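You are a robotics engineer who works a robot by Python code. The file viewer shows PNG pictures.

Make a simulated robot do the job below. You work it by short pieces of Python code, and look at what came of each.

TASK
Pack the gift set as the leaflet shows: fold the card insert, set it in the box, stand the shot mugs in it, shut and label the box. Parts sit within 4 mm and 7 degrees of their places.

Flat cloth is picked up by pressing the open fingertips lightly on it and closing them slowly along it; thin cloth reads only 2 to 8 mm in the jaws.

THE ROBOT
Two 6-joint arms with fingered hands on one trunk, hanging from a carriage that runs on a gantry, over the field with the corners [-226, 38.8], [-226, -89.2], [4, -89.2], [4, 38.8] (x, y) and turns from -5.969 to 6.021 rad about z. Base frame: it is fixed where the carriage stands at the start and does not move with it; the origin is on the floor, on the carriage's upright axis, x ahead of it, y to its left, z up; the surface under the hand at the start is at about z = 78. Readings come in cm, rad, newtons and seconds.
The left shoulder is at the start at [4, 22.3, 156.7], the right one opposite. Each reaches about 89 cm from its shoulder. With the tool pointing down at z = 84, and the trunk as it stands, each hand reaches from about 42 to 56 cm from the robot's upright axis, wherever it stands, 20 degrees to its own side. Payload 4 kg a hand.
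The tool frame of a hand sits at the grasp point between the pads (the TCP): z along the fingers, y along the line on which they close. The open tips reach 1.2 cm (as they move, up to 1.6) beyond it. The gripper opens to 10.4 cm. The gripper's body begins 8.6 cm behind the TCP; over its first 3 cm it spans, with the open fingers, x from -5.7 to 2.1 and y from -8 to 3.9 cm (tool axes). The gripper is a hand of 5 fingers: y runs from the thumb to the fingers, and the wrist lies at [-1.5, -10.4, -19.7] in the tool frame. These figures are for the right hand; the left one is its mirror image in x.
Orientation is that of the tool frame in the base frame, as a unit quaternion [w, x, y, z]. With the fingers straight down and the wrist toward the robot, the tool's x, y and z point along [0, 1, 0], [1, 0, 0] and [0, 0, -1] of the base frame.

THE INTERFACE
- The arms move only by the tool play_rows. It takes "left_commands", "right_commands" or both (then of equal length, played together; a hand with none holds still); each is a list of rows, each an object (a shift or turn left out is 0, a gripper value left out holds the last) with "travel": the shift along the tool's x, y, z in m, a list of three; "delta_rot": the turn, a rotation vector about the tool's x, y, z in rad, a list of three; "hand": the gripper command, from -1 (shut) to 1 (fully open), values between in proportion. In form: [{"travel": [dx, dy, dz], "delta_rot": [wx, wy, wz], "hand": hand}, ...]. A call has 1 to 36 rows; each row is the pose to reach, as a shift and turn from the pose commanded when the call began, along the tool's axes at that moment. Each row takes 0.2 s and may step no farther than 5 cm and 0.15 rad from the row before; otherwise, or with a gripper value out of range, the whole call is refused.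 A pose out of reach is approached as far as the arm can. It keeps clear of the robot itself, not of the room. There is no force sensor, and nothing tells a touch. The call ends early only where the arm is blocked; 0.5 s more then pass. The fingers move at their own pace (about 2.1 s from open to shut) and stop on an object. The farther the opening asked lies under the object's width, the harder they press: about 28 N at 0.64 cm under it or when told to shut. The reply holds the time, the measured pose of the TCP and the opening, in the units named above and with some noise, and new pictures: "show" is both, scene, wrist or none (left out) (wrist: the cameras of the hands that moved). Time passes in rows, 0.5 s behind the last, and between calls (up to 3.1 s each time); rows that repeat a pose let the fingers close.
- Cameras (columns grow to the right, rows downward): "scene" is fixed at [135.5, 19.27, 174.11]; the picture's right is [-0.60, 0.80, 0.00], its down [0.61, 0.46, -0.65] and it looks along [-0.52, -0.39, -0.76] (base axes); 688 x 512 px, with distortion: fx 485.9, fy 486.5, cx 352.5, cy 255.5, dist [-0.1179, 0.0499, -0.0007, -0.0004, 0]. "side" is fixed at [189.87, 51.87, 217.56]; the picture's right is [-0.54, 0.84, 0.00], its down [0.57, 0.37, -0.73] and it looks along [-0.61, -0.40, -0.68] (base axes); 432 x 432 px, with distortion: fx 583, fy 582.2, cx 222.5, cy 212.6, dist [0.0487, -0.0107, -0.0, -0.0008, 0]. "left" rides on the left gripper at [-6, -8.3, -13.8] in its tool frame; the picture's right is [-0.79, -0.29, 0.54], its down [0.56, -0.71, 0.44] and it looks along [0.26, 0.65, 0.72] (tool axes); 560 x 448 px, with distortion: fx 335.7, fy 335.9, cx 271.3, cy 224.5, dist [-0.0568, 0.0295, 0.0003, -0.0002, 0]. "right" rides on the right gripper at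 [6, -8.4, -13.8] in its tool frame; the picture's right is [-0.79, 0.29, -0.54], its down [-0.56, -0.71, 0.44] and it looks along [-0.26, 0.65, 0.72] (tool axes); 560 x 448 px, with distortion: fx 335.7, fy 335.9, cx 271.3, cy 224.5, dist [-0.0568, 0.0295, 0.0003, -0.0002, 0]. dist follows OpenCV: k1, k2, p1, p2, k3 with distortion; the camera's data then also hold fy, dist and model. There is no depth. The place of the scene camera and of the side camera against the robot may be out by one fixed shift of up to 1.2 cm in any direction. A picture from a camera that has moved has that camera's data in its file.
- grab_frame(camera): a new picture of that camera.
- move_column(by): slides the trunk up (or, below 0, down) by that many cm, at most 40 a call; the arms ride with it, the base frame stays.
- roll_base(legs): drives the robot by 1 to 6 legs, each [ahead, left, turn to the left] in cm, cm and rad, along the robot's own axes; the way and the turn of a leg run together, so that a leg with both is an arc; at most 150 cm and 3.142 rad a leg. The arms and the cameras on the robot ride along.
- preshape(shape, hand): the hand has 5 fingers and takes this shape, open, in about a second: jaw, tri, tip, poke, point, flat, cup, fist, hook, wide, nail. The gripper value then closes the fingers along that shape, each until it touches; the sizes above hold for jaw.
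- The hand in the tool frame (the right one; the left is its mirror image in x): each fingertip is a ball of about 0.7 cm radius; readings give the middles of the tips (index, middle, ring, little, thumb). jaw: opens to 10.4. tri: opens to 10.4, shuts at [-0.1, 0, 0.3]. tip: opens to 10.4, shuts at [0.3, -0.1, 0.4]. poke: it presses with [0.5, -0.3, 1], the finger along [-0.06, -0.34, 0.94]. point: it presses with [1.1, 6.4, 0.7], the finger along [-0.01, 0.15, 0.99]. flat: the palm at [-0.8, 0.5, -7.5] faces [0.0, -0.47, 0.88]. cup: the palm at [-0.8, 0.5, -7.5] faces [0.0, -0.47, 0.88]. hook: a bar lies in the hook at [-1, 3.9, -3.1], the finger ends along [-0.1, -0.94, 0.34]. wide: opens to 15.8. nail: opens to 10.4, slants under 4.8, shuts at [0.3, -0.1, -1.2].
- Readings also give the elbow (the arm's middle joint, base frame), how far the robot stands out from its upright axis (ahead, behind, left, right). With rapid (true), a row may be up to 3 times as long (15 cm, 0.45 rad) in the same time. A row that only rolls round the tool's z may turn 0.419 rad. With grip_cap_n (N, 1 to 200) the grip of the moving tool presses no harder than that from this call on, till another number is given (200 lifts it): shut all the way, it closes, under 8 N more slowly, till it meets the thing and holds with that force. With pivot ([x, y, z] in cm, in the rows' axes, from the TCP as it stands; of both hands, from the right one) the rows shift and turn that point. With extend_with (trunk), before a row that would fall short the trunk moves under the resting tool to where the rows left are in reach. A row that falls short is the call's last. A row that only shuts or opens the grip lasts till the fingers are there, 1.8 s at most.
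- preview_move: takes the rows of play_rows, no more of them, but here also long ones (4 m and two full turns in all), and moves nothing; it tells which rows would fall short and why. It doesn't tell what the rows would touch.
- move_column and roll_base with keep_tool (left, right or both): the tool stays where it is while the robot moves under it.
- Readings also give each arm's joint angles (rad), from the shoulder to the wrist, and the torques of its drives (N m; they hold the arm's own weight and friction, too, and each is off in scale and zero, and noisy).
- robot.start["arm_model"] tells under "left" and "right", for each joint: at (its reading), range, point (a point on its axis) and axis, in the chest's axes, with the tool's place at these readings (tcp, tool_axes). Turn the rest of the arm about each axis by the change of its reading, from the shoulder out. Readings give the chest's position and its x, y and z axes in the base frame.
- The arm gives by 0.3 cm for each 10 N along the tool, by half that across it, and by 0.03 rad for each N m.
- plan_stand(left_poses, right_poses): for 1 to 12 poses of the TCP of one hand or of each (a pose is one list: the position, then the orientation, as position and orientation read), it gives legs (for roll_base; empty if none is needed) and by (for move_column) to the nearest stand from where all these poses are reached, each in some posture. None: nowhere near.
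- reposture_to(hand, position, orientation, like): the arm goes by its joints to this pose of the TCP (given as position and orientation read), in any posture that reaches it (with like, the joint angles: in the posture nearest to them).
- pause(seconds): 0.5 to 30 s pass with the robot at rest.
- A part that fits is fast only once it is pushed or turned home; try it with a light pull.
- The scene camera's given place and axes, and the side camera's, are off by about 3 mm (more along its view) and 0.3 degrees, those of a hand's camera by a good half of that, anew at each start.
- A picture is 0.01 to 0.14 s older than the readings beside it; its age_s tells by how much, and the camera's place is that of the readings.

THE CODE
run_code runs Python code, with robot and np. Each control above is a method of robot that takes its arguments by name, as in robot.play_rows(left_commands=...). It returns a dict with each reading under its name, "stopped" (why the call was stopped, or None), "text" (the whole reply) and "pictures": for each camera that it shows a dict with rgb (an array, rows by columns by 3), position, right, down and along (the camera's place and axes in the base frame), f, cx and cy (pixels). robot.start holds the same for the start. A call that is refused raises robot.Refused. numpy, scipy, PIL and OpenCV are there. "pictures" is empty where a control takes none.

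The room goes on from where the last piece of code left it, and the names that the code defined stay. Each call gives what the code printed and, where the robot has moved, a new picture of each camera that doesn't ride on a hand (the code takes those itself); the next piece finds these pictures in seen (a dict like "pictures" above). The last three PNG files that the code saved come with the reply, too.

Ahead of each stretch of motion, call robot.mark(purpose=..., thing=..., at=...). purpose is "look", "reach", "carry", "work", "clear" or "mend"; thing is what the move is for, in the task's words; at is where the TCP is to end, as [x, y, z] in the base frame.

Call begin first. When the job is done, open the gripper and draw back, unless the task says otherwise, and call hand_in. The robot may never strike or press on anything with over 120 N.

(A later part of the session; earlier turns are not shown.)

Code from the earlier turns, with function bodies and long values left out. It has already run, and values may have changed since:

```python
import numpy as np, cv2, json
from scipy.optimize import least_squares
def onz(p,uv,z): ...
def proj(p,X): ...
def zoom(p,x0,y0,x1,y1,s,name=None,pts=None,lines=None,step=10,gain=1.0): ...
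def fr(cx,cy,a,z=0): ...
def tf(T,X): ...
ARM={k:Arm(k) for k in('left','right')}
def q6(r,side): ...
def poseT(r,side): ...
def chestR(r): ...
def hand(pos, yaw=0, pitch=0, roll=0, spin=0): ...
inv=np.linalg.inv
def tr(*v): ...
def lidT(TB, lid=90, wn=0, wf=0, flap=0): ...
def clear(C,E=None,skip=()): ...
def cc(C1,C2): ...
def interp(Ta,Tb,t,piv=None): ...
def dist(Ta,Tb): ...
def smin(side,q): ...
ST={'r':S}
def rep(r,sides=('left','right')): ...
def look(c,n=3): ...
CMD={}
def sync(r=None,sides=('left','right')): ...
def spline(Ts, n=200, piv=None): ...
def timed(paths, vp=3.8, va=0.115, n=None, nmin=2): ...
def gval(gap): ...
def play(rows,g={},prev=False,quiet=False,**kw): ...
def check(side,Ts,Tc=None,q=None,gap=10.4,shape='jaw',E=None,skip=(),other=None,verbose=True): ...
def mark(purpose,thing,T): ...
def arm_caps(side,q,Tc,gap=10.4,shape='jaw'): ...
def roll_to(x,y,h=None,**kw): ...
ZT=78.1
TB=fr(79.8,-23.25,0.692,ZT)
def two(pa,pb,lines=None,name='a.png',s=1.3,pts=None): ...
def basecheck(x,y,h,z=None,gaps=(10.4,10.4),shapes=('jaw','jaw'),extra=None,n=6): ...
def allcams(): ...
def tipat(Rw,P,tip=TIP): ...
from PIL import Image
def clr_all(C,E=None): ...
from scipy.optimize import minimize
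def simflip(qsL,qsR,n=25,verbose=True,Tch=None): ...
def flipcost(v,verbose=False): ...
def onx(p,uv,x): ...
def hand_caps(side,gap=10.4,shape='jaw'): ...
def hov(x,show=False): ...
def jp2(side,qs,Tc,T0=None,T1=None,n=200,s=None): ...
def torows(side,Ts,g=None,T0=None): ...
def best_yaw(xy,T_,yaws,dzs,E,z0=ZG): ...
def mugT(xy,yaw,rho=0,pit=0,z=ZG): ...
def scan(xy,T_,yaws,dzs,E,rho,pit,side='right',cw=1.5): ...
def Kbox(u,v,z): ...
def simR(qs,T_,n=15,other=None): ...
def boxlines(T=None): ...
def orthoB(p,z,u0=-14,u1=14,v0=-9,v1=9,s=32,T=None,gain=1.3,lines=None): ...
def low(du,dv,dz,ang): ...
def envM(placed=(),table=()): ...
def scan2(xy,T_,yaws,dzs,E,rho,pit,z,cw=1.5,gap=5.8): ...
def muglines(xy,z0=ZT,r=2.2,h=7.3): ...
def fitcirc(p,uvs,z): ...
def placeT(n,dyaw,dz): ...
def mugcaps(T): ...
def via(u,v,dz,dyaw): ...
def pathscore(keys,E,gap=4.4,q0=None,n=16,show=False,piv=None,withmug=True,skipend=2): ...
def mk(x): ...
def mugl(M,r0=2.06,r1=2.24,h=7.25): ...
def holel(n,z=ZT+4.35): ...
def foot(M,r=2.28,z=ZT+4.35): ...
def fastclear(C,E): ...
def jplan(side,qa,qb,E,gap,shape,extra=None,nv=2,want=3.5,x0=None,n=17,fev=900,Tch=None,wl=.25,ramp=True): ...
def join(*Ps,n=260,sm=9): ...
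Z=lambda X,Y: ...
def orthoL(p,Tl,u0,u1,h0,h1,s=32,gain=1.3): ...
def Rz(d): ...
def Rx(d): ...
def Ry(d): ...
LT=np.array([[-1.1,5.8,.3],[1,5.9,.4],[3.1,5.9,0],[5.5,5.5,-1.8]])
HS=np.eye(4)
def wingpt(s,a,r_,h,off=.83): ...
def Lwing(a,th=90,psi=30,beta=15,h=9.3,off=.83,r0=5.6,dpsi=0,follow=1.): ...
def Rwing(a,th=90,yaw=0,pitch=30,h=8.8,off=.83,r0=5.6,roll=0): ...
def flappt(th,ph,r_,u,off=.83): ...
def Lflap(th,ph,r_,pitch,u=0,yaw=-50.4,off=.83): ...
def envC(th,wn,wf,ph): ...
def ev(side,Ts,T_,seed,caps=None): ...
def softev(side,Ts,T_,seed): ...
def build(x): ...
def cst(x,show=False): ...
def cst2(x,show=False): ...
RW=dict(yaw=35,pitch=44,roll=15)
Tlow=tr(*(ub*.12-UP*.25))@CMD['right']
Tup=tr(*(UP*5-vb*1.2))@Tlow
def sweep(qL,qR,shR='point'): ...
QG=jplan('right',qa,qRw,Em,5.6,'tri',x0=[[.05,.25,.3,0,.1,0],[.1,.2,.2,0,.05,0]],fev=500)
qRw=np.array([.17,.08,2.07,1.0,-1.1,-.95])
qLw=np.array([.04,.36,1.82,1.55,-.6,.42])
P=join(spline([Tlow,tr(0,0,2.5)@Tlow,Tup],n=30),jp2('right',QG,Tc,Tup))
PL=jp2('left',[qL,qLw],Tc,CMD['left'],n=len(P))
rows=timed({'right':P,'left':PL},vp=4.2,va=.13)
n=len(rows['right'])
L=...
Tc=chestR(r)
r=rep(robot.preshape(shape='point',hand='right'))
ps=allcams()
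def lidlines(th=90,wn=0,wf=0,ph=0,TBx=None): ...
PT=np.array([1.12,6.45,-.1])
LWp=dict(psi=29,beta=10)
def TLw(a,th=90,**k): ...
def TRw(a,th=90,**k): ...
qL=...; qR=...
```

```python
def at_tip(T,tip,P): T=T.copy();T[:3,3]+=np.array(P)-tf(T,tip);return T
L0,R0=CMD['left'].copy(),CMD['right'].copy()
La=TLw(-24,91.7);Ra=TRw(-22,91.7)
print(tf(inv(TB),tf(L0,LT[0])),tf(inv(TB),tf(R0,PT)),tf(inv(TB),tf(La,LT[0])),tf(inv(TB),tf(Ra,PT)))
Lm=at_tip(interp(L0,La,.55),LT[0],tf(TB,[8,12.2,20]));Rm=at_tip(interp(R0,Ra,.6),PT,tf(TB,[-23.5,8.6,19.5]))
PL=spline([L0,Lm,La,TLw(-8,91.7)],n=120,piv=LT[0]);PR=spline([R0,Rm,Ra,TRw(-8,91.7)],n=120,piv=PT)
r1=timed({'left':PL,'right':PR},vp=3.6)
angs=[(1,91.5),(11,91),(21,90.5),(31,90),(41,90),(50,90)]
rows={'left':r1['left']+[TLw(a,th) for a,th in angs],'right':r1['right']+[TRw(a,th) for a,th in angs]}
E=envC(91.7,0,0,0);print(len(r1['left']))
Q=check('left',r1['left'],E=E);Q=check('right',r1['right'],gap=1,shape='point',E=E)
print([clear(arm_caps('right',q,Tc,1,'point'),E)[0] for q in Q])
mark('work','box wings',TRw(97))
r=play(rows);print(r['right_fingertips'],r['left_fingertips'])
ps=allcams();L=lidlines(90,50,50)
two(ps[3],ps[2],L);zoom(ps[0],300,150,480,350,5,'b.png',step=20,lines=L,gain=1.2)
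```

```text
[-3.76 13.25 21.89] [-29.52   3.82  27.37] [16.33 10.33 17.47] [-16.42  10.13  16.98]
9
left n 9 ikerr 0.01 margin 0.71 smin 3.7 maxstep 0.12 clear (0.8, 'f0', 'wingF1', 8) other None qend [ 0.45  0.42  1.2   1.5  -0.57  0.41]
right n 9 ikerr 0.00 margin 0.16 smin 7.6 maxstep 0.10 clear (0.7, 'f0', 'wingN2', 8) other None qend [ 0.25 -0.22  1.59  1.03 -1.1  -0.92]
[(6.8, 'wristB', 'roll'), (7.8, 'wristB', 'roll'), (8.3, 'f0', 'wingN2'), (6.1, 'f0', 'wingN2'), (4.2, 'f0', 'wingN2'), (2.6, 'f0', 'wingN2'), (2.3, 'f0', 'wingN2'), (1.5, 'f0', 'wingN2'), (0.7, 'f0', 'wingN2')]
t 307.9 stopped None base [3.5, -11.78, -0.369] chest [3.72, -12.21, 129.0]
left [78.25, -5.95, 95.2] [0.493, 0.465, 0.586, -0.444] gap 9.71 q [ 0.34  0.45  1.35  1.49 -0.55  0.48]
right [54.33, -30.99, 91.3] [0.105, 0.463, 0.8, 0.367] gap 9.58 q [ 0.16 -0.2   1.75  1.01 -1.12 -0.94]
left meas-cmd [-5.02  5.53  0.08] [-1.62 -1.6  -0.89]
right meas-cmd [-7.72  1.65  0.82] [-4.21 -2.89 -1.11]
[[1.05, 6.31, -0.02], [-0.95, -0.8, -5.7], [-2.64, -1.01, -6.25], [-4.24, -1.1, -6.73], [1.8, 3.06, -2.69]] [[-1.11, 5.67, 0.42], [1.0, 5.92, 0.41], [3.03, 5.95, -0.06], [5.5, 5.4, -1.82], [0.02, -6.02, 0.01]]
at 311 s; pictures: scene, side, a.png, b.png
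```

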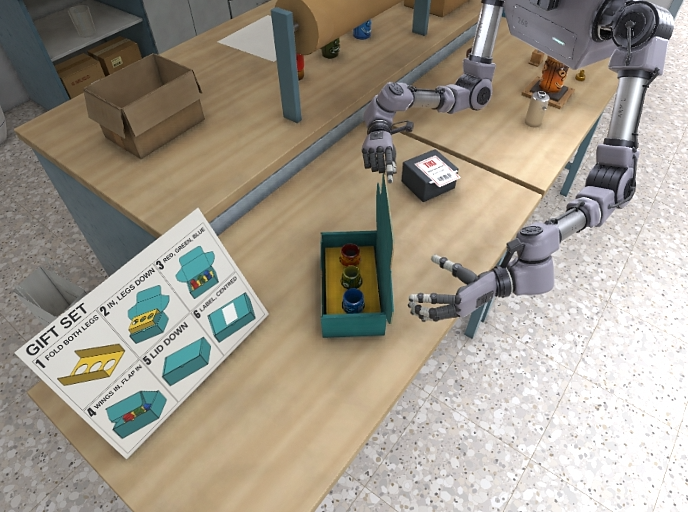

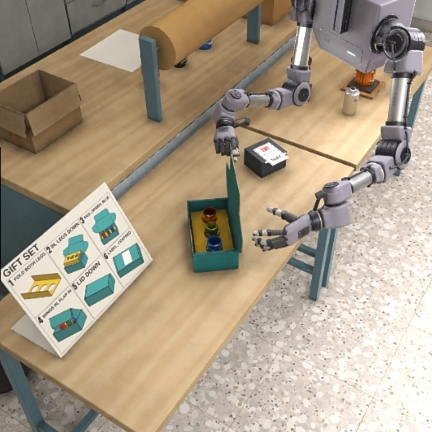

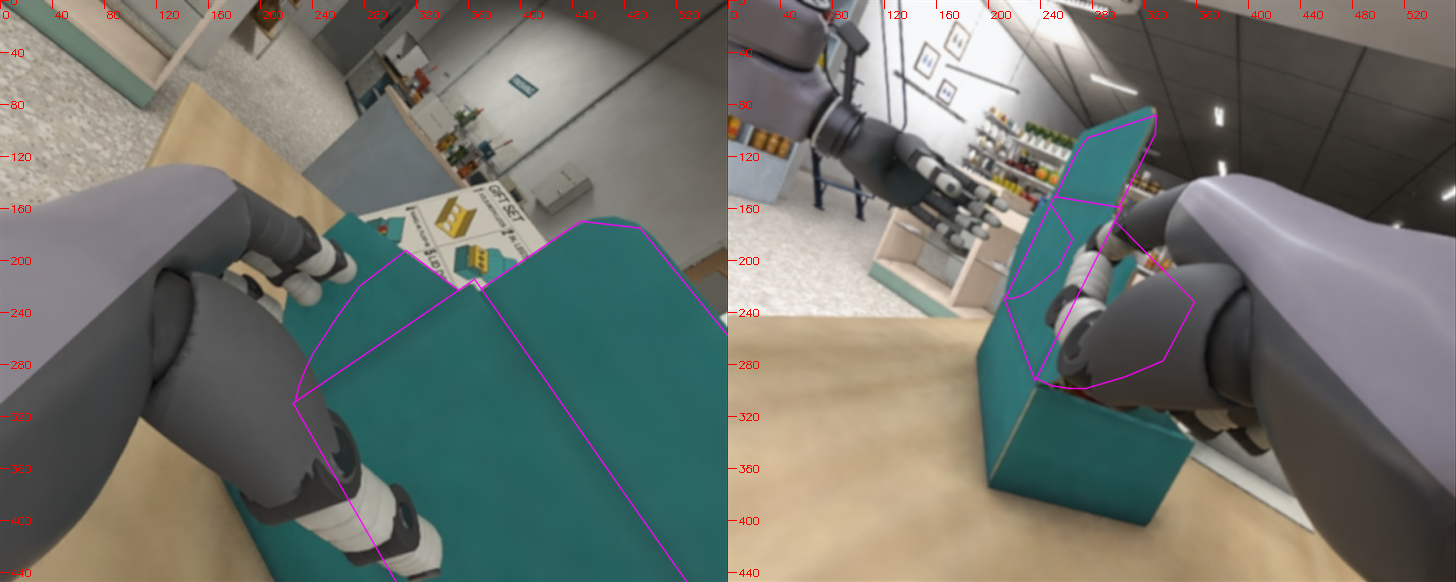

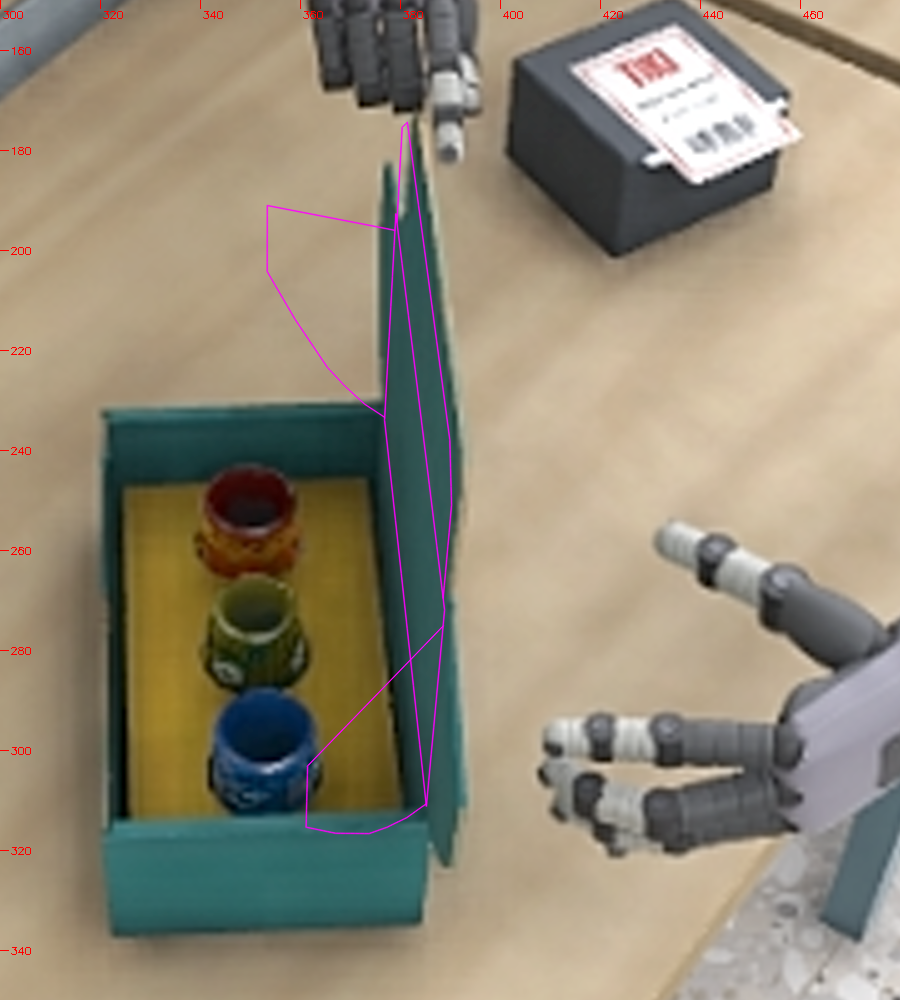

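```python
print(r['text'][:900])
for s in('left','right'):print(s,[round(dist(poseT(r,s),T)[0],2) for T in rows[s]])
print(Q[:,:3].round(2))
```

```text
time: 307.9
left_position: [78.25, -5.95, 95.2]
left_orientation: [0.493, 0.465, 0.586, -0.444]
left_finger_gap: 9.71
left_shape: jaw
left_fingertips: [[-1.11, 5.67, 0.42], [1.0, 5.92, 0.41], [3.03, 5.95, -0.06], [5.5, 5.4, -1.82], [0.02, -6.02, 0.01]]
left_joint angles: [0.337, 0.445, 0.0, 1.353, 1.487, -0.55, 0.485]
left_joint torques: [13.4, 7.0, 1.7, 8.7, 0.18, 0.18, 0.07]
left_elbow: [32.99, 16.21, 100.56]
right_position: [54.33, -30.99, 91.3]
right_orientation: [0.105, 0.463, 0.8, 0.367]
right_finger_gap: 9.58
right_shape: point
right_fingertips: [[1.05, 6.31, -0.02], [-0.95, -0.8, -5.7], [-2.64, -1.01, -6.25], [-4.24, -1.1, -6.73], [1.8, 3.06, -2.69]]
right_joint angles: [0.157, -0.199, 0.0, 1.752, 1.011, -1.124, -0.937]
right_joint torques: [12.05, -3.86, -0.5, 8.6, 0.71, 0.45, 0.1]
right_elbow: [9.41, -30.83, 96.17]
right hand out of reach, approached as far as the arm can: row 
left [np.float64(17.09), np.float64(14.65), np.float64(11.64), np.float64(8.54), np.float64(5.44), np.float64(2.64), np.float64(0.17), np.float64(2.44), np.float64(3.09), np.float64(3.86), np.float64(4.73), np.float64(5.55), np.float64(6.32), np.float64(6.96), np.float64(7.47)]
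right [np.float64(15.15), np.float64(12.62), np.float64(9.62), np.float64(6.68), np.float64(3.87), np.float64(0.76), np.float64(2.39), np.float64(3.66), np.float64(3.47), np.float64(3.78), np.float64(4.46), np.float64(5.33), np.float64(6.27), np.float64(7.16), np.float64(7.94)]
[[ 0.16  0.06  2.06]
 [ 0.14  0.02  2.02]
 [ 0.13 -0.03  1.97]
 [ 0.12 -0.08  1.91]
 [ 0.13 -0.13  1.85]
 [ 0.15 -0.19  1.77]
 [ 0.19 -0.24  1.68]
 [ 0.23 -0.24  1.61]
 [ 0.25 -0.22  1.59]]
at 311 s; pictures: none, as the robot has not moved
```

```python
print(r['text'][850:1400]);sync()
def pv(side,Ts):
    o=robot.preview_move(**{side+'_commands':torows(side,Ts)});return o['text'].split('\n')[0]
qR=q6(ST['r'],'right')
for d in([0,-.02,0],[0,-.05,0],[.1,-.03,-.15],[.2,-.03,-.3],[.36,-.01,-.55]):
    q=qR+np.r_[d,0,0,0];print(q[:3].round(2),pv('right',[Tc@ARM['right'].fk(q)]))
```

```text
t of reach, approached as far as the arm can: row 7 (row 7: the arm would meet the robot's body; short by 2.4 cm and 0.07 rad)
left joints allow a turn about the tool's z of: [0.0, -1.92]
right joints allow a turn about the tool's z of: [0.0, -1.745]
trunk travel left (down, up): [-46.3, 33.7]
robot x, y, heading: [3.5, -11.78, -0.369]
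stands out: [73.6, 9.4, 50.0, 28.8]
chest position: [3.72, -12.21, 129.0]
chest axes: [[0.9325, -0.3611, -0.0001], [0.3611, 0.9325, -0.0001], [0.0002, 0.0001, 1.0]]
[ 0.16 -0.22  1.75] right hand would fall short: row 1 (row 1: the arm would meet the robot's body; short by 1.1 cm and 0.017 rad; another posture of the arm reaches the last pose; with extend_with the robot looks for a place from which the rows are in reach)
[ 0.16 -0.25  1.75] right hand would fall short: row 1 (row 1: the arm would meet the robot's body; short by 2.6 cm and 0.052 rad; another posture of the arm reaches the last pose; with extend_with the robot looks for a place from which the rows are in reach)
[ 0.26 -0.23  1.6 ] right hand would fall short: row 1 (row 1: the arm would meet the robot's body; short by 3.5 cm and 0.07 rad; another posture of the arm reaches the last pose; with extend_with the robot looks for a place from which the rows are in reach)
[ 0.36 -0.23  1.45] right hand would fall short: row 1 (row 1: the arm would meet the robot's body; short by 6.0 cm and 0.105 rad; another posture of the arm reaches the last pose; with extend_with the robot looks for a place from which the rows are in reach)
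[ 0.52 -0.21  1.2 ] right hand would fall short: row 1 (row 1: the arm would meet the robot's body; short by 8.9 cm and 0.209 rad; another posture of the arm reaches the last pose; with extend_with the robot looks for a place from which the rows are in reach)
at 314 s; pictures: scene, side
```

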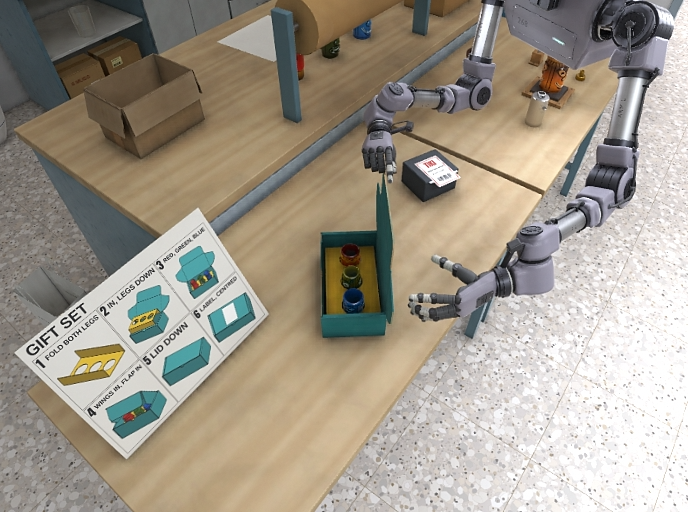

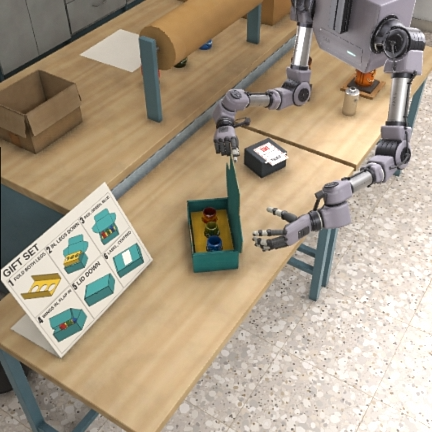

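```python
def TRw2(a,th,x):
    t=np.clip(a/97,0,1);s=np.clip((90-th)/35,0,1);p=x[0:3]*(1-t)+x[3:6]*t;p=p*(1-s)+x[6:9]*s
    return Rwing(a,th,yaw=p[0],pitch=p[1],roll=p[2],r0=6.0)
KW=[(-12,91.7),(0,91.5),(30,90),(60,90),(80,90),(97,90),(97,72),(95,55)]
def cR(x,show=False):
    q=q6(ST['r'],'right');c=0
    for a,th in KW:
        q,e=ARM['right'].ik(inv(Tc)@TRw2(a,th,x),q,it=30);s=smin('right',q)
        c+=e+400*max(0,-.15-q[1])**2*10+max(0,4.8-s)**2
        if show:print(a,th,q.round(2),round(s,1),[k for k in clr_all(arm_caps('right',q,Tc,1,'point'),envC(th,max(a,0),max(a,0),0)) if k[0]<2 and not k[2].endswith(('N0','N1'))])
    return c+.002*np.sum((x-np.tile([35,40,12],3))**2)+.004*np.sum(np.diff(x.reshape(3,3),axis=0)**2)
f=minimize(cR,np.tile([41.,42,12],3),method='L-BFGS-B',options=dict(eps=.3,maxfun=400));print(f.x,f.fun);cR(f.x,True);xRw=f.x
```

```text
[43.14 44.2  13.31 40.25 42.04 12.64 32.37 37.26 10.16] 0.7283219683482712
-12 91.7 [ 0.33 -0.15  1.49  1.16 -1.2  -1.  ] 8.0 [(1.0, 'f0', 'wingN2')]
0 91.5 [ 0.36 -0.13  1.45  1.18 -1.2  -1.01] 7.9 [(-0.2, 'f0', 'wingN2')]
30 90 [ 0.46 -0.1   1.32  1.21 -1.17 -1.04] 7.3 [(0.0, 'f0', 'wingN2')]
60 90 [ 0.55 -0.11  1.18  1.2  -1.13 -1.08] 6.7 [(0.0, 'f0', 'wingN2')]
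80 90 [ 0.6  -0.13  1.11  1.19 -1.1  -1.1 ] 6.2 [(0.0, 'f0', 'wingN2')]
97 90 [ 0.63 -0.15  1.06  1.17 -1.08 -1.11] 5.9 [(0.0, 'f0', 'wingN2')]
97 72 [ 0.66 -0.14  0.96  1.14 -1.   -1.14] 5.3 [(0.0, 'f0', 'wingN2')]
95 55 [ 0.69 -0.14  0.88  1.12 -0.92 -1.18] 4.7 [(0.0, 'f0', 'wingN2')]
at 314 s; pictures: none, as the robot has not moved
```

```python
PT=np.array([1.07,6.31,-.02])
def TRw(a,th=90):return TRw2(a,th,xRw)
L0,R0=CMD['left'].copy(),CMD['right'].copy()
print(tf(inv(TB),tf(L0,LT[0])),tf(inv(TB),tf(R0,PT)))
Ra=TRw(-17,91.7)
PL=spline([L0,TLw(-18,91.7),TLw(-8,91.7)],n=80,piv=LT[0]);PR=spline([R0,Ra,TRw(-8,91.7)],n=80,piv=PT)
r1=timed({'left':PL,'right':PR},vp=2.2,va=.08)
rows={'left':r1['left']+[TLw(a,th) for a,th in angs],'right':r1['right']+[TRw(a,th) for a,th in angs]}
Q=check('right',r1['right'],gap=1,shape='point',E=envC(91.7,0,0,0));print(Q[:,1])
pr=play(rows,prev=True)
if pr['text'].startswith('every row'):
    r=play(rows);print([l for l in r['text'].split('\n') if 'reach' in l])
    ps=allcams();L=lidlines(90,50,50)
    two(ps[3],ps[2],L);zoom(ps[0],300,150,480,350,5,'b.png',step=20,lines=L,gain=1.2)
```

```text
[14.72 11.04 17.8 ] [-20.02  10.13  17.72]
right n 4 ikerr 0.02 margin 0.20 smin 8.0 maxstep 0.12 clear (0.5, 'f0', 'wingN2', 3) other None qend [ 0.34 -0.15  1.48  1.16 -1.2  -1.  ]
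[-0.2  -0.18 -0.16 -0.15]
PREVIEW every row is in reach
left fingertips at the last pose, as now bent (base frame): [[89.2, -10.7, 95.6], [89.1, -10.4, 93.5], [88.8, -9.8, 91.5], [87.7, -7.8, 89.4], [77.6, -12.6, 95.6]]
right fingertips at the last pose, as now bent (base frame): [[66.0, -30.5, 95.3], [60.5, -37.9, 94.1], [61.2, -39.5, 94.0], [62.0, -40.9, 93.9], [62.4, -32.7, 95.2]]
t 319.1 stopped None base [3.5, -11.78, -0.369] chest [3.73, -12.19, 129.0]
left [83.34, -11.21, 95.02] [0.48, 0.459, 0.604, -0.441] gap 9.66 q [ 0.56  0.3   1.09  1.33 -0.58  0.46]
right [62.74, -33.6, 90.87] [0.051, 0.416, 0.827, 0.374] gap 9.58 q [ 0.53 -0.1   1.22  1.2  -1.15 -1.05]
left meas-cmd [ 0.07  0.27 -0.1 ] [-0.16  0.43 -0.01]
right meas-cmd [0.28 0.01 0.15] [-0.09  0.33  0.17]
[]
at 322 s; pictures: scene, side, a.png, b.png
```

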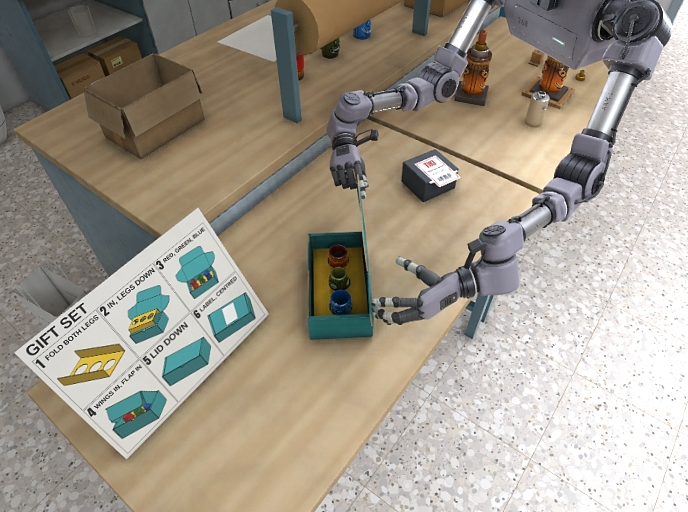

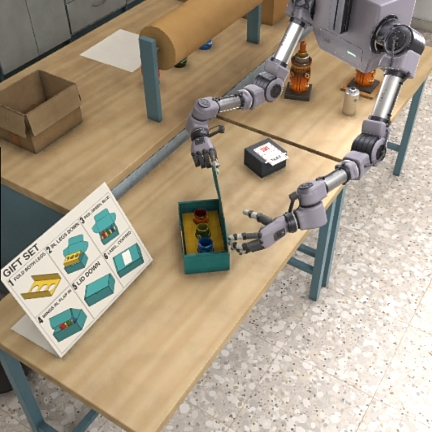

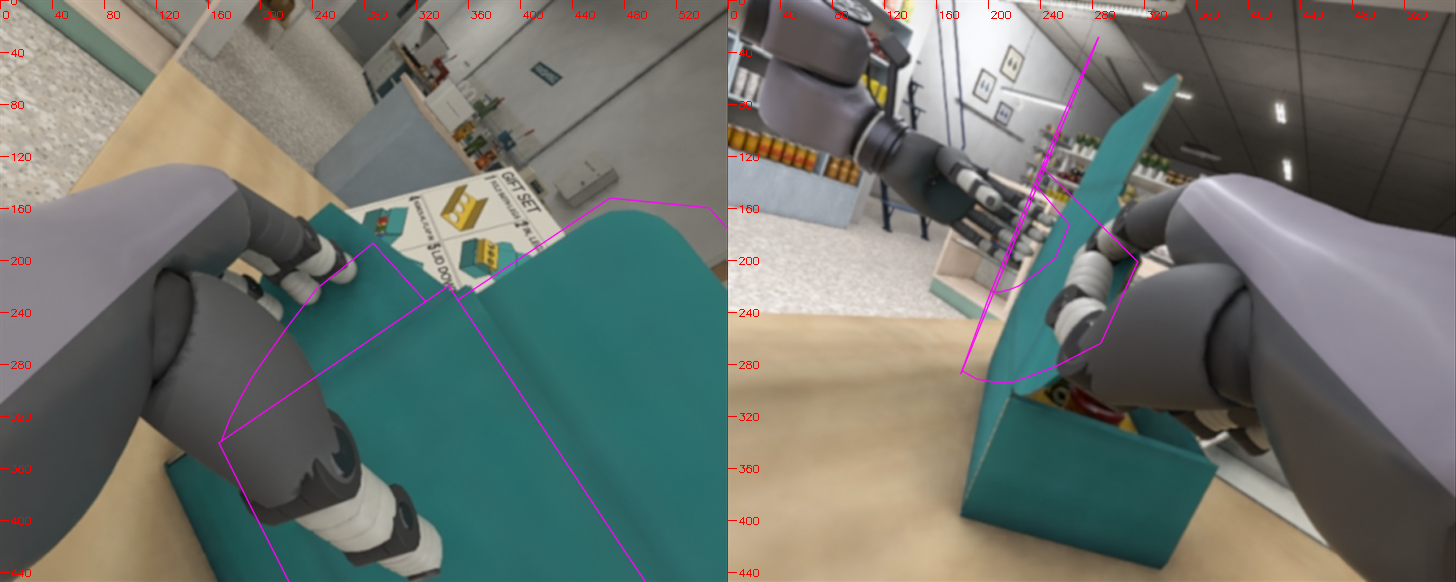

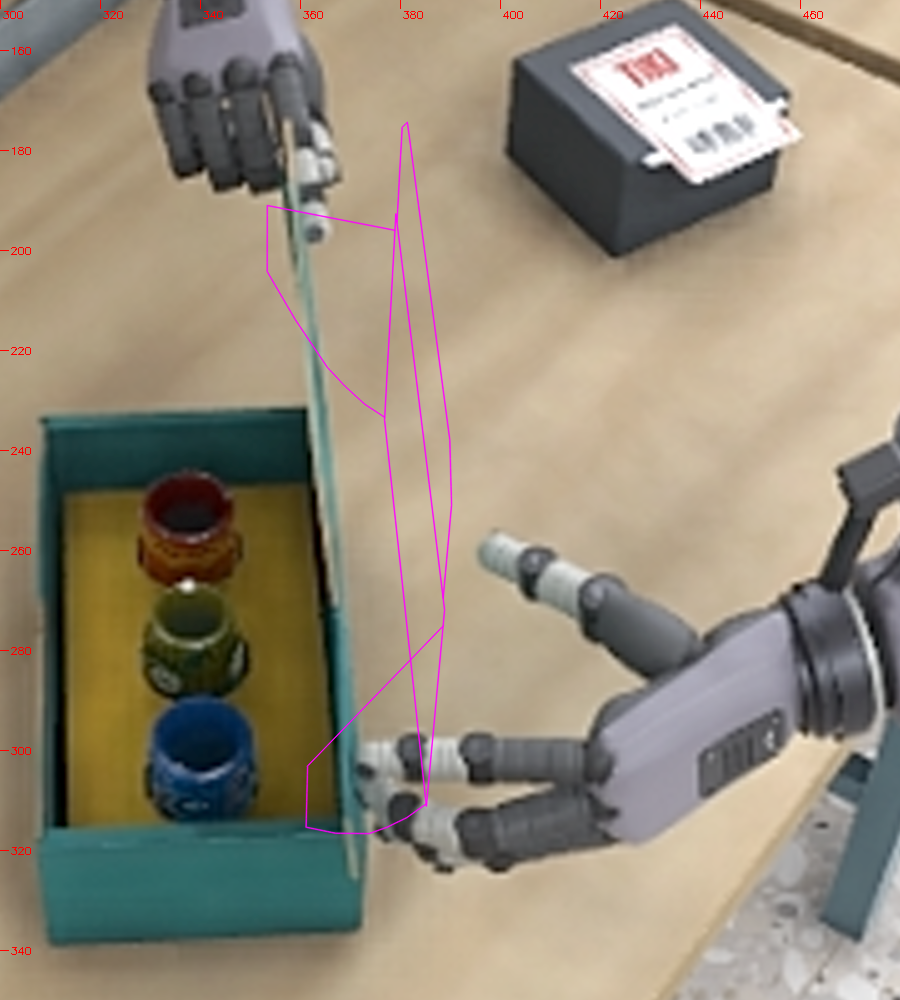

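```python
S=ps[0];TB0=TB.copy()
old=[((320.4,232.2),8.23),((322.6,337.2),0),((384.4,334.6),0)];new=[(308.2,233.6),(310.4,338.6),(372.4,336)]
for (uv,z),w in zip(old,new):print(tf(inv(TB0),onz(S,w,ZT+z))-tf(inv(TB0),onz(S,uv,ZT+z)))
TB=TB0@tr(0,-2.85,0)
L=lidlines(87.5,3,3)+boxlines()[::2]
zoom(ps[0],295,160,400,345,6,'a.png',step=10,lines=L,gain=1.2)
zoom(ps[3],100,120,560,448,2.6,'b.png',step=20,lines=L,gain=1.3);zoom(ps[2],140,30,400,448,2.4,'c.png',step=20,lines=L,gain=1.3)
print(tf(inv(lidT(TB,87.5)[0]),tf(poseT(ST['r'],'left'),LT)),tf(inv(lidT(TB,87.5)[0]),tf(poseT(ST['r'],'right'),PT)));print(r['left_joint torques'],r['right_joint torques'],r['left_fingertips'],r['right_fingertips'])
```

```text
[ 0.32 -2.98  0.  ]
[ 0.24 -2.75  0.  ]
[ 0.23 -2.74  0.  ]
[[15.34  0.14  9.16]
 [15.36  0.28  7.06]
 [15.54  0.91  5.02]
 [16.05  2.98  2.87]] [-15.13  -0.51   8.96]
[16.73, 4.9, 1.68, 9.03, 0.21, 0.05, 0.08] [18.86, -3.13, -0.16, 8.46, 0.6, 0.39, 0.13] [[-1.11, 5.67, 0.42], [1.01, 5.87, 0.27], [3.03, 5.95, -0.06], [5.5, 5.4, -1.82], [0.02, -6.02, 0.01]] [[1.07, 6.16, 0.01], [-0.95, -0.8, -5.7], [-2.64, -1.01, -6.25], [-4.24, -1.1, -6.73], [1.8, 3.06, -2.69]]
at 322 s; pictures: a.png, b.png, c.png
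```

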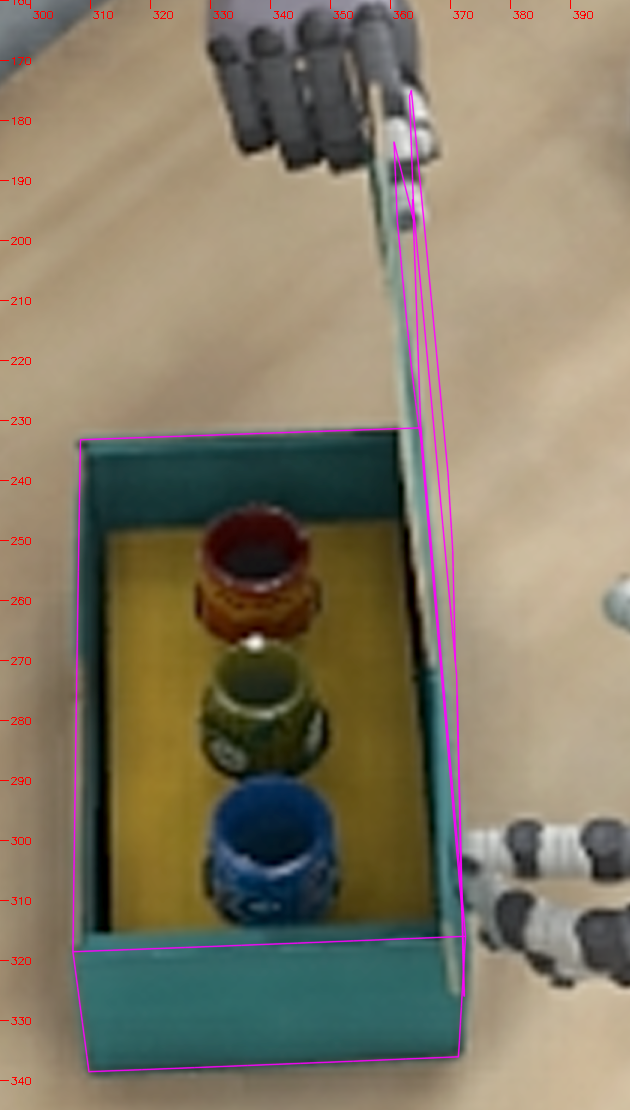

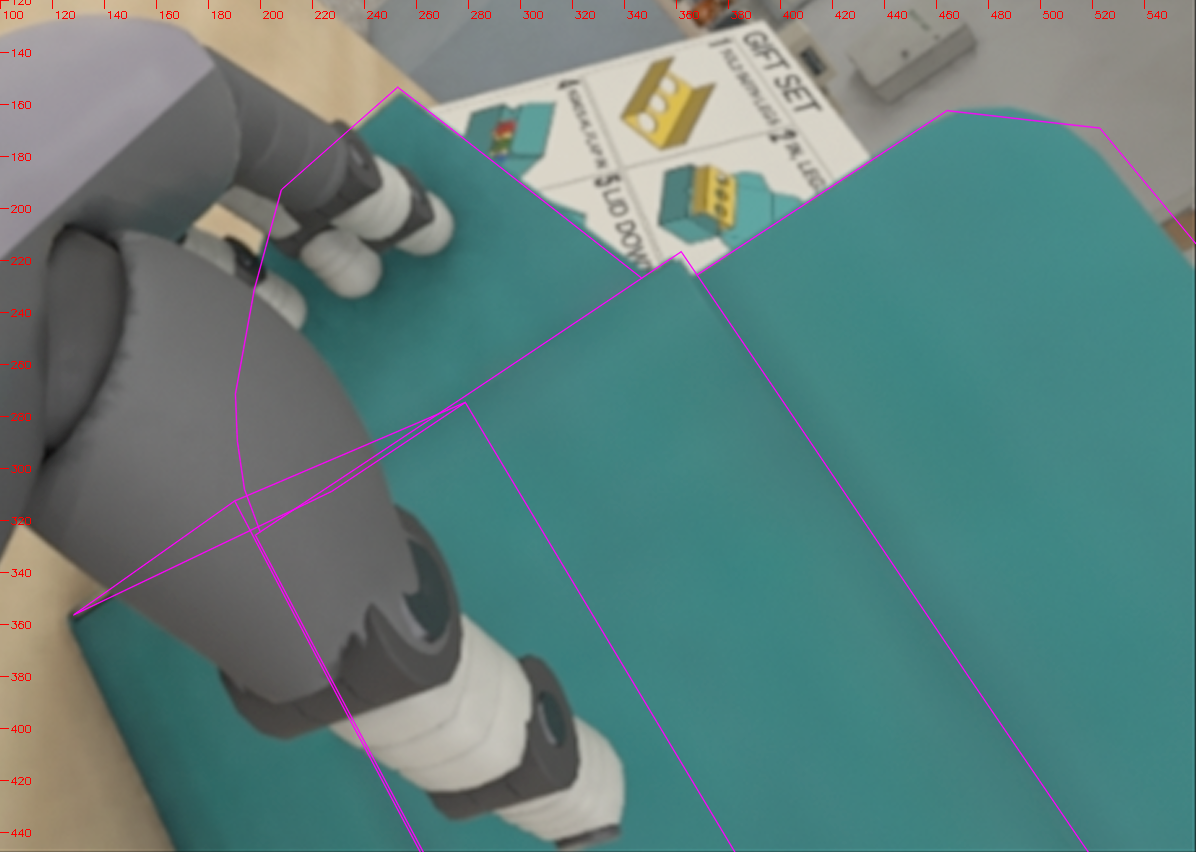

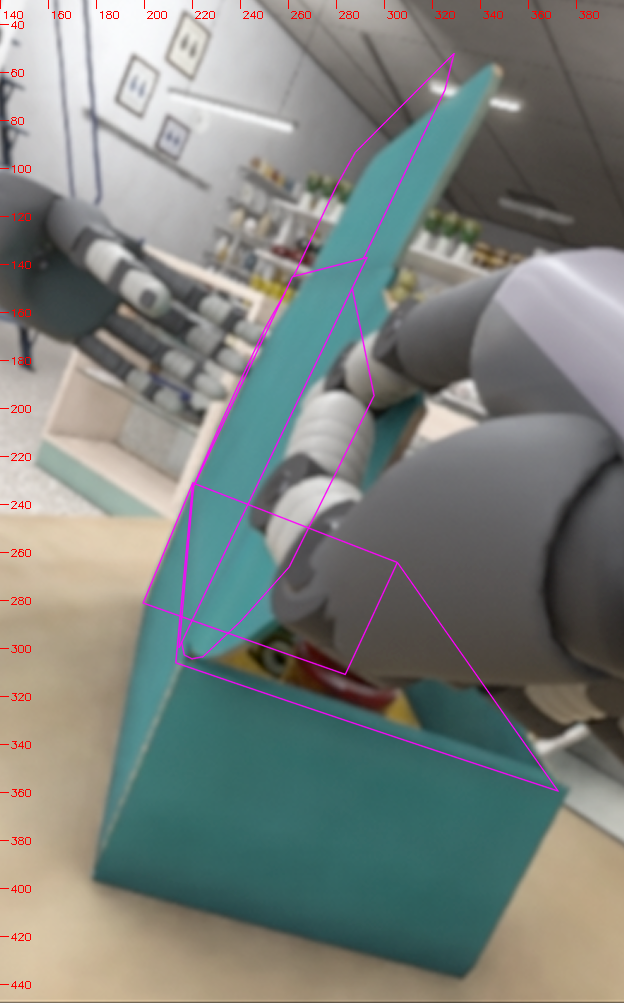

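```python
def boxpt(n,TBx,th,wn,wf,ph):
    Tl,Tn,Tf,Tp=lidT(TBx,th,wn,wf,ph);k,p=n
    return tf({'B':TBx,'L':Tl,'N':Tn,'F':Tf,'P':Tp}[k],p)
def fitbox(obs,TBx,th,wn,wf,ph,sig=(2,2,.1,20,30,30,30),camoff=None,quiet=False):
    x0=np.array([0,0,0,th,wn,wf,ph],float);cams=[]
    for p,_,_ in obs:
        if not any(p is c for c in cams):cams.append(p)
    nc=len(cams)
    def res(x):
        T=TBx@fr(x[0],x[1],x[2],0);o=[]
        for p,n,uv in obs:
            i=[j for j,c in enumerate(cams) if c is p][0];P=boxpt(n,T,*x[3:7])+x[7+3*i:10+3*i]
            d=np.linalg.norm(P-np.array(p['position']));o.append((proj(p,P)-uv)/max(.5,.08*p['f']/d))
        return np.concatenate(o+[(x[:7]-x0)/np.array(sig),x[7:]/.12])
    f=least_squares(res,np.r_[x0,np.zeros(3*nc)],loss='soft_l1');x=f.x
    if not quiet:print('res',f.fun[:2*len(obs)].round(1),'\nd',x[:3].round(3),'angles',x[3:7].round(1),'cam offs (box axes)',(x[7:].reshape(-1,3)@TBx[:3,:3]).round(2).tolist())
    return TBx@fr(x[0],x[1],x[2],0),x[3:7]
S,Rr,Lc=ps[0],ps[2],ps[3]
obs=[(S,('B',[-12.35,-6.95,8.23]),(308.2,233.6)),(S,('B',[12.35,-6.95,0]),(310.4,338.6)),(S,('B',[12.35,6.95,0]),(372.4,336)),(S,('P',[-9.6,0,20.55]),(357.7,174)),(S,('F',[18.48,0,5.8]),(370.8,325.8)),
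(Rr,('B',[-12.35,6.95,0]),(179.2,396.3)),(Rr,('B',[-12.35,-6.95,0]),(333.8,437.1)),(Rr,('B',[-12.35,-6.95,8.23]),(376.7,358.8)),(Rr,('P',[-10.1,0,20.3]),(348.3,57.5)),(Rr,('L',[-11.28,0,13.5]),(301.7,143)),(Rr,('N',[-18.48,0,10.05]),(316.7,197.5)),
(Lc,('F',[18.48,.1,10.05]),(253.8,155.8)),(Lc,('L',[11.28,.1,12.5]),(345,226.9)),(Lc,('L',[11.28,.1,13.5]),(360.4,220)),(Lc,('L',[10.7,.1,13.5]),(368,225.4)),(Lc,('B',[12.35,6.95,0]),(126.5,356.5))]
TB,ang=fitbox(obs,TB,86,3,3,0);print(inv(TB0)@TB)
Tl=lidT(TB,ang[0])[0];print(tf(inv(Tl),tf(poseT(ST['r'],'left'),LT)),tf(inv(Tl),tf(poseT(ST['r'],'right'),PT)))
```

```text
res [-0.6 -0.2  0.2  0.5 -0.7 -0.4  0.3  0.1  0.1  0.1 -0.3  0.2  0.1  0.4 -0.2 -1.5 -0.4  1.1  0.7 -4.9 -0.4  1.2  0.3 -0.4  0.5  0.3  0.2 -1.9 -0.8
  0.5  0.2  0.6] 
d [ 0.03 -0.05  0.01] angles [86.   6.7  5.8  4.3] cam offs (box axes) [[-0.01, 0.08, 0.0], [-0.07, -0.11, 0.26], [0.06, 0.01, -0.09]]
[[ 1.   -0.01  0.    0.03]
 [ 0.01  1.    0.   -2.9 ]
 [ 0.    0.    1.    0.  ]
 [ 0.    0.    0.    1.  ]]
[[15.38  0.26  9.16]
 [15.41  0.35  7.05]
 [15.59  0.92  5.  ]
 [16.12  2.93  2.8 ]] [-15.09  -0.06   8.96]
at 322 s; pictures: none, as the robot has not moved
```

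```python
def edgeball(s,a,h,g0=22,rel=0,rb=.70,out=0):
    # ball centre in lid frame; rel: turn of the hand along with the wing (deg)
    g=g0+a-rel;ar=np.radians(a);w=np.array([s*np.cos(ar),-np.sin(ar),0]);o=np.array([s*np.sin(ar),np.cos(ar),0]);c=np.array([s*11.28,0,h])
    if g<=90:P=c+7.2*w+.1*o+rb*(np.cos(np.radians(g))*w+np.sin(np.radians(g))*o)
    else:P=c+(7.2-rb*np.radians(g-90))*w+(.1+rb)*o
    return P+np.array([s*out,0,0])
LMID=(LT[0]+LT[1])/2
def TLe(a,th,TBx,psi0=20,psi1=39,beta=6,out=0,back=0,follow=1.):
    t=np.clip(a/97,0,1);psi=psi0+(psi1-psi0)*t
    R_=Rx(beta-(1-follow)*max(0,88-th))@Rz(-psi)@HS;P=edgeball(1,a,8.1,rel=psi-psi0,out=out)+[0,back,0]
    return lidT(TBx,th)[0]@tipat(R_[:3,:3],P,LMID)
def TRe(a,th,TBx,out=0,back=0,x=None):
    x=xRw if x is None else x
    t=np.clip(a/97,0,1);s=np.clip((88-th)/30,0,1);p=x[0:3]*(1-t)+x[3:6]*t;p=p*(1-s)+x[6:9]*s
    return tipat(hand([0,0,0],yaw=p[0],pitch=p[1],roll=p[2])[:3,:3],tf(lidT(TBx,th)[0],edgeball(-1,a,8.3,out=out)+[0,back,0]),PT)
def TBs(a): return TB@tr(0,2.9*np.clip((a-25)/65,0,1),0)
def envX(TBx,th,wn,wf,ph):
    global TB
    t=TB;TB=TBx;E=envC(th,wn,wf,ph);TB=t;return E
xRe=np.array([38,44,13,36,42,12,30,37,10.])
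qL=q6(ST['r'],'left');qR=q6(ST['r'],'right')
for a,th in[(4,88),(20,88),(40,88),(60,88),(80,88),(97,88),(97,72),(96,60)]:
    T_=TBs(a);E=envX(T_,th,a,a,0);qL,e1=ARM['left'].ik(inv(Tc)@TLe(a,th,T_),qL,it=60);qR,e2=ARM['right'].ik(inv(Tc)@TRe(a,th,T_,x=xRe),qR,it=60)
    A=arm_caps('left',qL,Tc,10.4);B=arm_caps('right',qR,Tc,1,'point')
    print(a,th,qL.round(2),qR.round(2),round(e1+e2,2),round(smin('left',qL),1),round(smin('right',qR),1),'\n   L',[x for x in clr_all(A,E) if x[0]<1.3 and not x[2].endswith(('F0','F1'))],'\n   R',[x for x in clr_all(B,E) if x[0]<2 and not x[2].endswith(('N0','N1'))])
```

```text
4 88 [ 0.6   0.29  1.    1.35 -0.41  0.4 ] [ 0.39 -0.06  1.41  1.22 -1.12 -1.01] 0.02 2.6 7.4 
   L [(0.0, 'f0', 'wingF2'), (0.1, 'f1', 'wingF2'), (0.5, 'f2', 'wingF2')] 
   R [(0.1, 'f0', 'wingN2')]
20 88 [ 0.71  0.29  0.83  1.52 -0.48  0.2 ] [ 0.45 -0.04  1.32  1.24 -1.11 -1.03] 0.01 2.3 7.0 
   L [(-0.0, 'f0', 'wingF2'), (0.1, 'f1', 'wingF2'), (0.5, 'f2', 'wingF2')] 
   R [(0.0, 'f0', 'wingN2')]
40 88 [ 0.8   0.29  0.65  1.66 -0.56  0.03] [ 0.52 -0.05  1.22  1.25 -1.09 -1.07] 0.0 1.8 6.6 
   L [(-0.0, 'f0', 'wingF2'), (0.0, 'f1', 'wingF2'), (0.3, 'th', 'lid'), (0.5, 'f2', 'wingF2')] 
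   R [(0.0, 'f0', 'wingN2')]
60 88 [ 0.83  0.28  0.6   1.68 -0.64 -0.02] [ 0.58 -0.07  1.12  1.23 -1.06 -1.1 ] 0.0 1.6 6.1 
   L [(-0.7, 'th', 'lid'), (-0.0, 'f0', 'wingF2'), (0.0, 'f1', 'wingF2'), (0.4, 'f2', 'wingF2')] 
   R [(-0.0, 'f0', 'wingN2')]
80 88 [ 0.78  0.28  0.7   1.63 -0.69  0.05] [ 0.62 -0.11  1.05  1.2  -1.02 -1.12] 0.01 2.3 5.7 
   L [(-0.9, 'th', 'lid'), (-0.0, 'f0', 'wingF2'), (-0.0, 'f1', 'wingF2'), (0.3, 'f2', 'wingF2')] 
   R [(-0.1, 'f0', 'wingN2')]
97 88 [ 0.73  0.27  0.8   1.6  -0.73  0.12] [ 0.65 -0.15  0.99  1.18 -0.99 -1.13] 0.0 2.9 5.4 
   L [(-0.5, 'th', 'lid'), (-0.1, 'f0', 'wingF2'), (-0.0, 'f1', 'wingF2'), (0.2, 'f2', 'wingF2')] 
   R [(-0.1, 'f0', 'wingN2')]
97 72 [ 0.83  0.19  0.75  1.07 -0.79  0.51] [ 0.7  -0.14  0.87  1.16 -0.92 -1.18] 0.01 3.5 4.6 
   L [(-0.5, 'th', 'lid'), (-0.1, 'f0', 'wingF2'), (-0.1, 'f1', 'wingF2'), (0.2, 'f2', 'wingF2'), (0.5, 'f3', 'wallF')] 
   R [(-0.1, 'f0', 'wingN2')]
96 60 [ 1.07  0.14  0.37  0.86 -0.79  0.54] [ 0.73 -0.14  0.79  1.16 -0.87 -1.22] 0.01 0.5 3.9 
   L [(-0.7, 'f3', 'wallF'), (-0.6, 'th', 'lid'), (-0.1, 'f0', 'wingF2'), (-0.1, 'f1', 'wingF2'), (0.2, 'f2', 'wingF2'), (0.3, 'f2', 'wallF')] 
   R [(-0.1, 'f0', 'wingN2')]
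at 322 s; pictures: none, as the robot has not moved
```

```python
def TLe(a,th,TBx,out=0,back=0,x=None):
    x=xLe if x is None else x
    t=np.clip(a/75,0,1);s=np.clip((88-th)/28,0,1);p=x[0:3]*(1-t)+x[3:6]*t;p=p*(1-s)+x[6:9]*s
    R_=Rx(p[1])@Rz(-p[0])@Ry(p[2])@HS;P=edgeball(1,a,8.9,rel=(x[3]-x[0])*t,out=out)+[0,back,0]
    return lidT(TBx,th)[0]@tipat(R_[:3,:3],P,LT[0])
KE=[(4,88),(25,88),(50,88),(75,88),(97,88),(97,74),(96,60)]
EE=[{k:v for k,v in envX(TBs(a),th,a,a,0).items() if k in('lid','flap','wingF0','wingF1','wingF2','wallF','back','table')} for a,th in KE]
def cL(x,T_=None,show=False):
    T_=Tc if T_ is None else T_;q=q6(ST['r'],'left');c=0
    for (a,th),E in zip(KE,EE):
        q,e=ARM['left'].ik(inv(T_)@TLe(a,th,TBs(a),x=x),q,it=30);s=smin('left',q);C=arm_caps('left',q,T_,10.4)
        c+=3*e+4000*max(0,-.15-q[1])**2+max(0,4.2-s)**2
        d,nm=fastclear(C,{k:v for k,v in E.items() if not k.startswith('wing')});c+=8*max(0,.6-d.min())**2
        d,nm=fastclear(C,{k:v for k,v in E.items() if k.startswith('wing')});c+=30*max(0,-.15-d.min())**2+8*max(0,.5-d[~np.char.startswith(nm,'f')].min())**2
        if show:print(a,th,q.round(2),round(s,1),[k for k in clr_all(C,E) if k[0]<1 and not k[2].endswith(('F0','F1'))])
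    return c+.001*np.sum((x.reshape(3,3)[:,2])**2)+.002*np.sum(np.diff(x.reshape(3,3),axis=0)**2)
for z in(129,123):
    T_=tr(0,0,z-Tc[2,3])@Tc
    f=minimize(lambda x:cL(x,T_),np.array([22,25,0,45,25,0,45,15,0.]),method='L-BFGS-B',options=dict(eps=.4,maxfun=400));print(z,f.x,f.fun);cL(f.x,T_,True);globals()['xLe%d'%z]=f.x
```

```text
129 [23.43 25.04 -0.03 39.34 21.9  -4.2  44.82 13.8  -2.17] 35.40878192931867
4 88 [ 0.66  0.26  1.08  0.72 -0.73  0.89] 5.7 [(0.0, 'f0', 'wingF2'), (0.5, 'f1', 'wingF2')]
25 88 [ 0.77  0.26  0.89  0.9  -0.73  0.68] 4.6 [(0.0, 'f0', 'wingF2'), (0.5, 'f1', 'wingF2')]
50 88 [ 0.84  0.26  0.76  1.07 -0.77  0.49] 3.5 [(-0.0, 'f0', 'wingF2'), (0.4, 'f1', 'wingF2'), (0.5, 'th', 'lid')]
75 88 [ 0.84  0.27  0.75  1.19 -0.83  0.38] 3.3 [(-0.1, 'th', 'lid'), (-0.0, 'f0', 'wingF2'), (0.2, 'f1', 'wingF2'), (0.8, 'f2', 'wingF2')]
97 88 [ 0.71  0.24  0.98  1.09 -0.83  0.54] 4.9 [(-0.4, 'th', 'lid'), (-0.1, 'f0', 'wingF2'), (0.0, 'f1', 'wingF2'), (0.3, 'f2', 'wingF2')]
97 74 [ 0.91  0.2   0.68  0.93 -0.93  0.56] 3.3 [(-0.1, 'f0', 'wingF2'), (-0.0, 'f1', 'wingF2'), (0.1, 'th', 'lid'), (0.3, 'f2', 'wingF2')]
96 60 [ 1.27  0.16  0.04  0.85 -0.85  0.43] 2.7 [(-0.7, 'f0', 'wingF2'), (-0.7, 'f1', 'wingF2'), (-0.4, 'f2', 'wingF2'), (0.5, 'f3', 'lid'), (0.5, 'f3', 'wallF')]
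123 [22. 25. -0. 45. 25. -0. 45. 15. -0.] 11.898786121832092
4 88 [ 0.67  0.26  1.23  0.6  -0.86  1.04] 7.1 [(0.0, 'f0', 'wingF2'), (0.5, 'f1', 'wingF2')]
25 88 [ 0.79  0.27  1.05  0.77 -0.89  0.88] 6.2 [(0.0, 'f0', 'wingF2'), (0.5, 'f1', 'wingF2')]
50 88 [ 0.88  0.28  0.91  0.93 -0.97  0.74] 5.1 [(-0.0, 'f0', 'wingF2'), (0.3, 'f1', 'wingF2'), (0.7, 'th', 'lid')]
75 88 [ 0.93  0.29  0.82  1.05 -1.06  0.64] 4.2 [(-0.0, 'f0', 'wingF2'), (0.1, 'f1', 'wingF2'), (0.2, 'th', 'lid'), (0.7, 'f2', 'wingF2')]
97 88 [ 0.81  0.26  1.04  0.99 -1.09  0.76] 6.0 [(-0.1, 'f1', 'wingF2'), (-0.0, 'f0', 'wingF2'), (0.0, 'f2', 'wingF2'), (-0.0, 'th', 'lid')]
97 74 [ 0.97  0.2   0.8   0.83 -1.13  0.77] 4.5 [(-0.1, 'f1', 'wingF2'), (-0.0, 'f0', 'wingF2'), (0.1, 'f2', 'wingF2'), (0.2, 'th', 'lid')]
96 60 [ 1.48  0.15  0.03  0.76 -0.86  0.49] 2.6 []
at 322 s; pictures: none, as the robot has not moved
```

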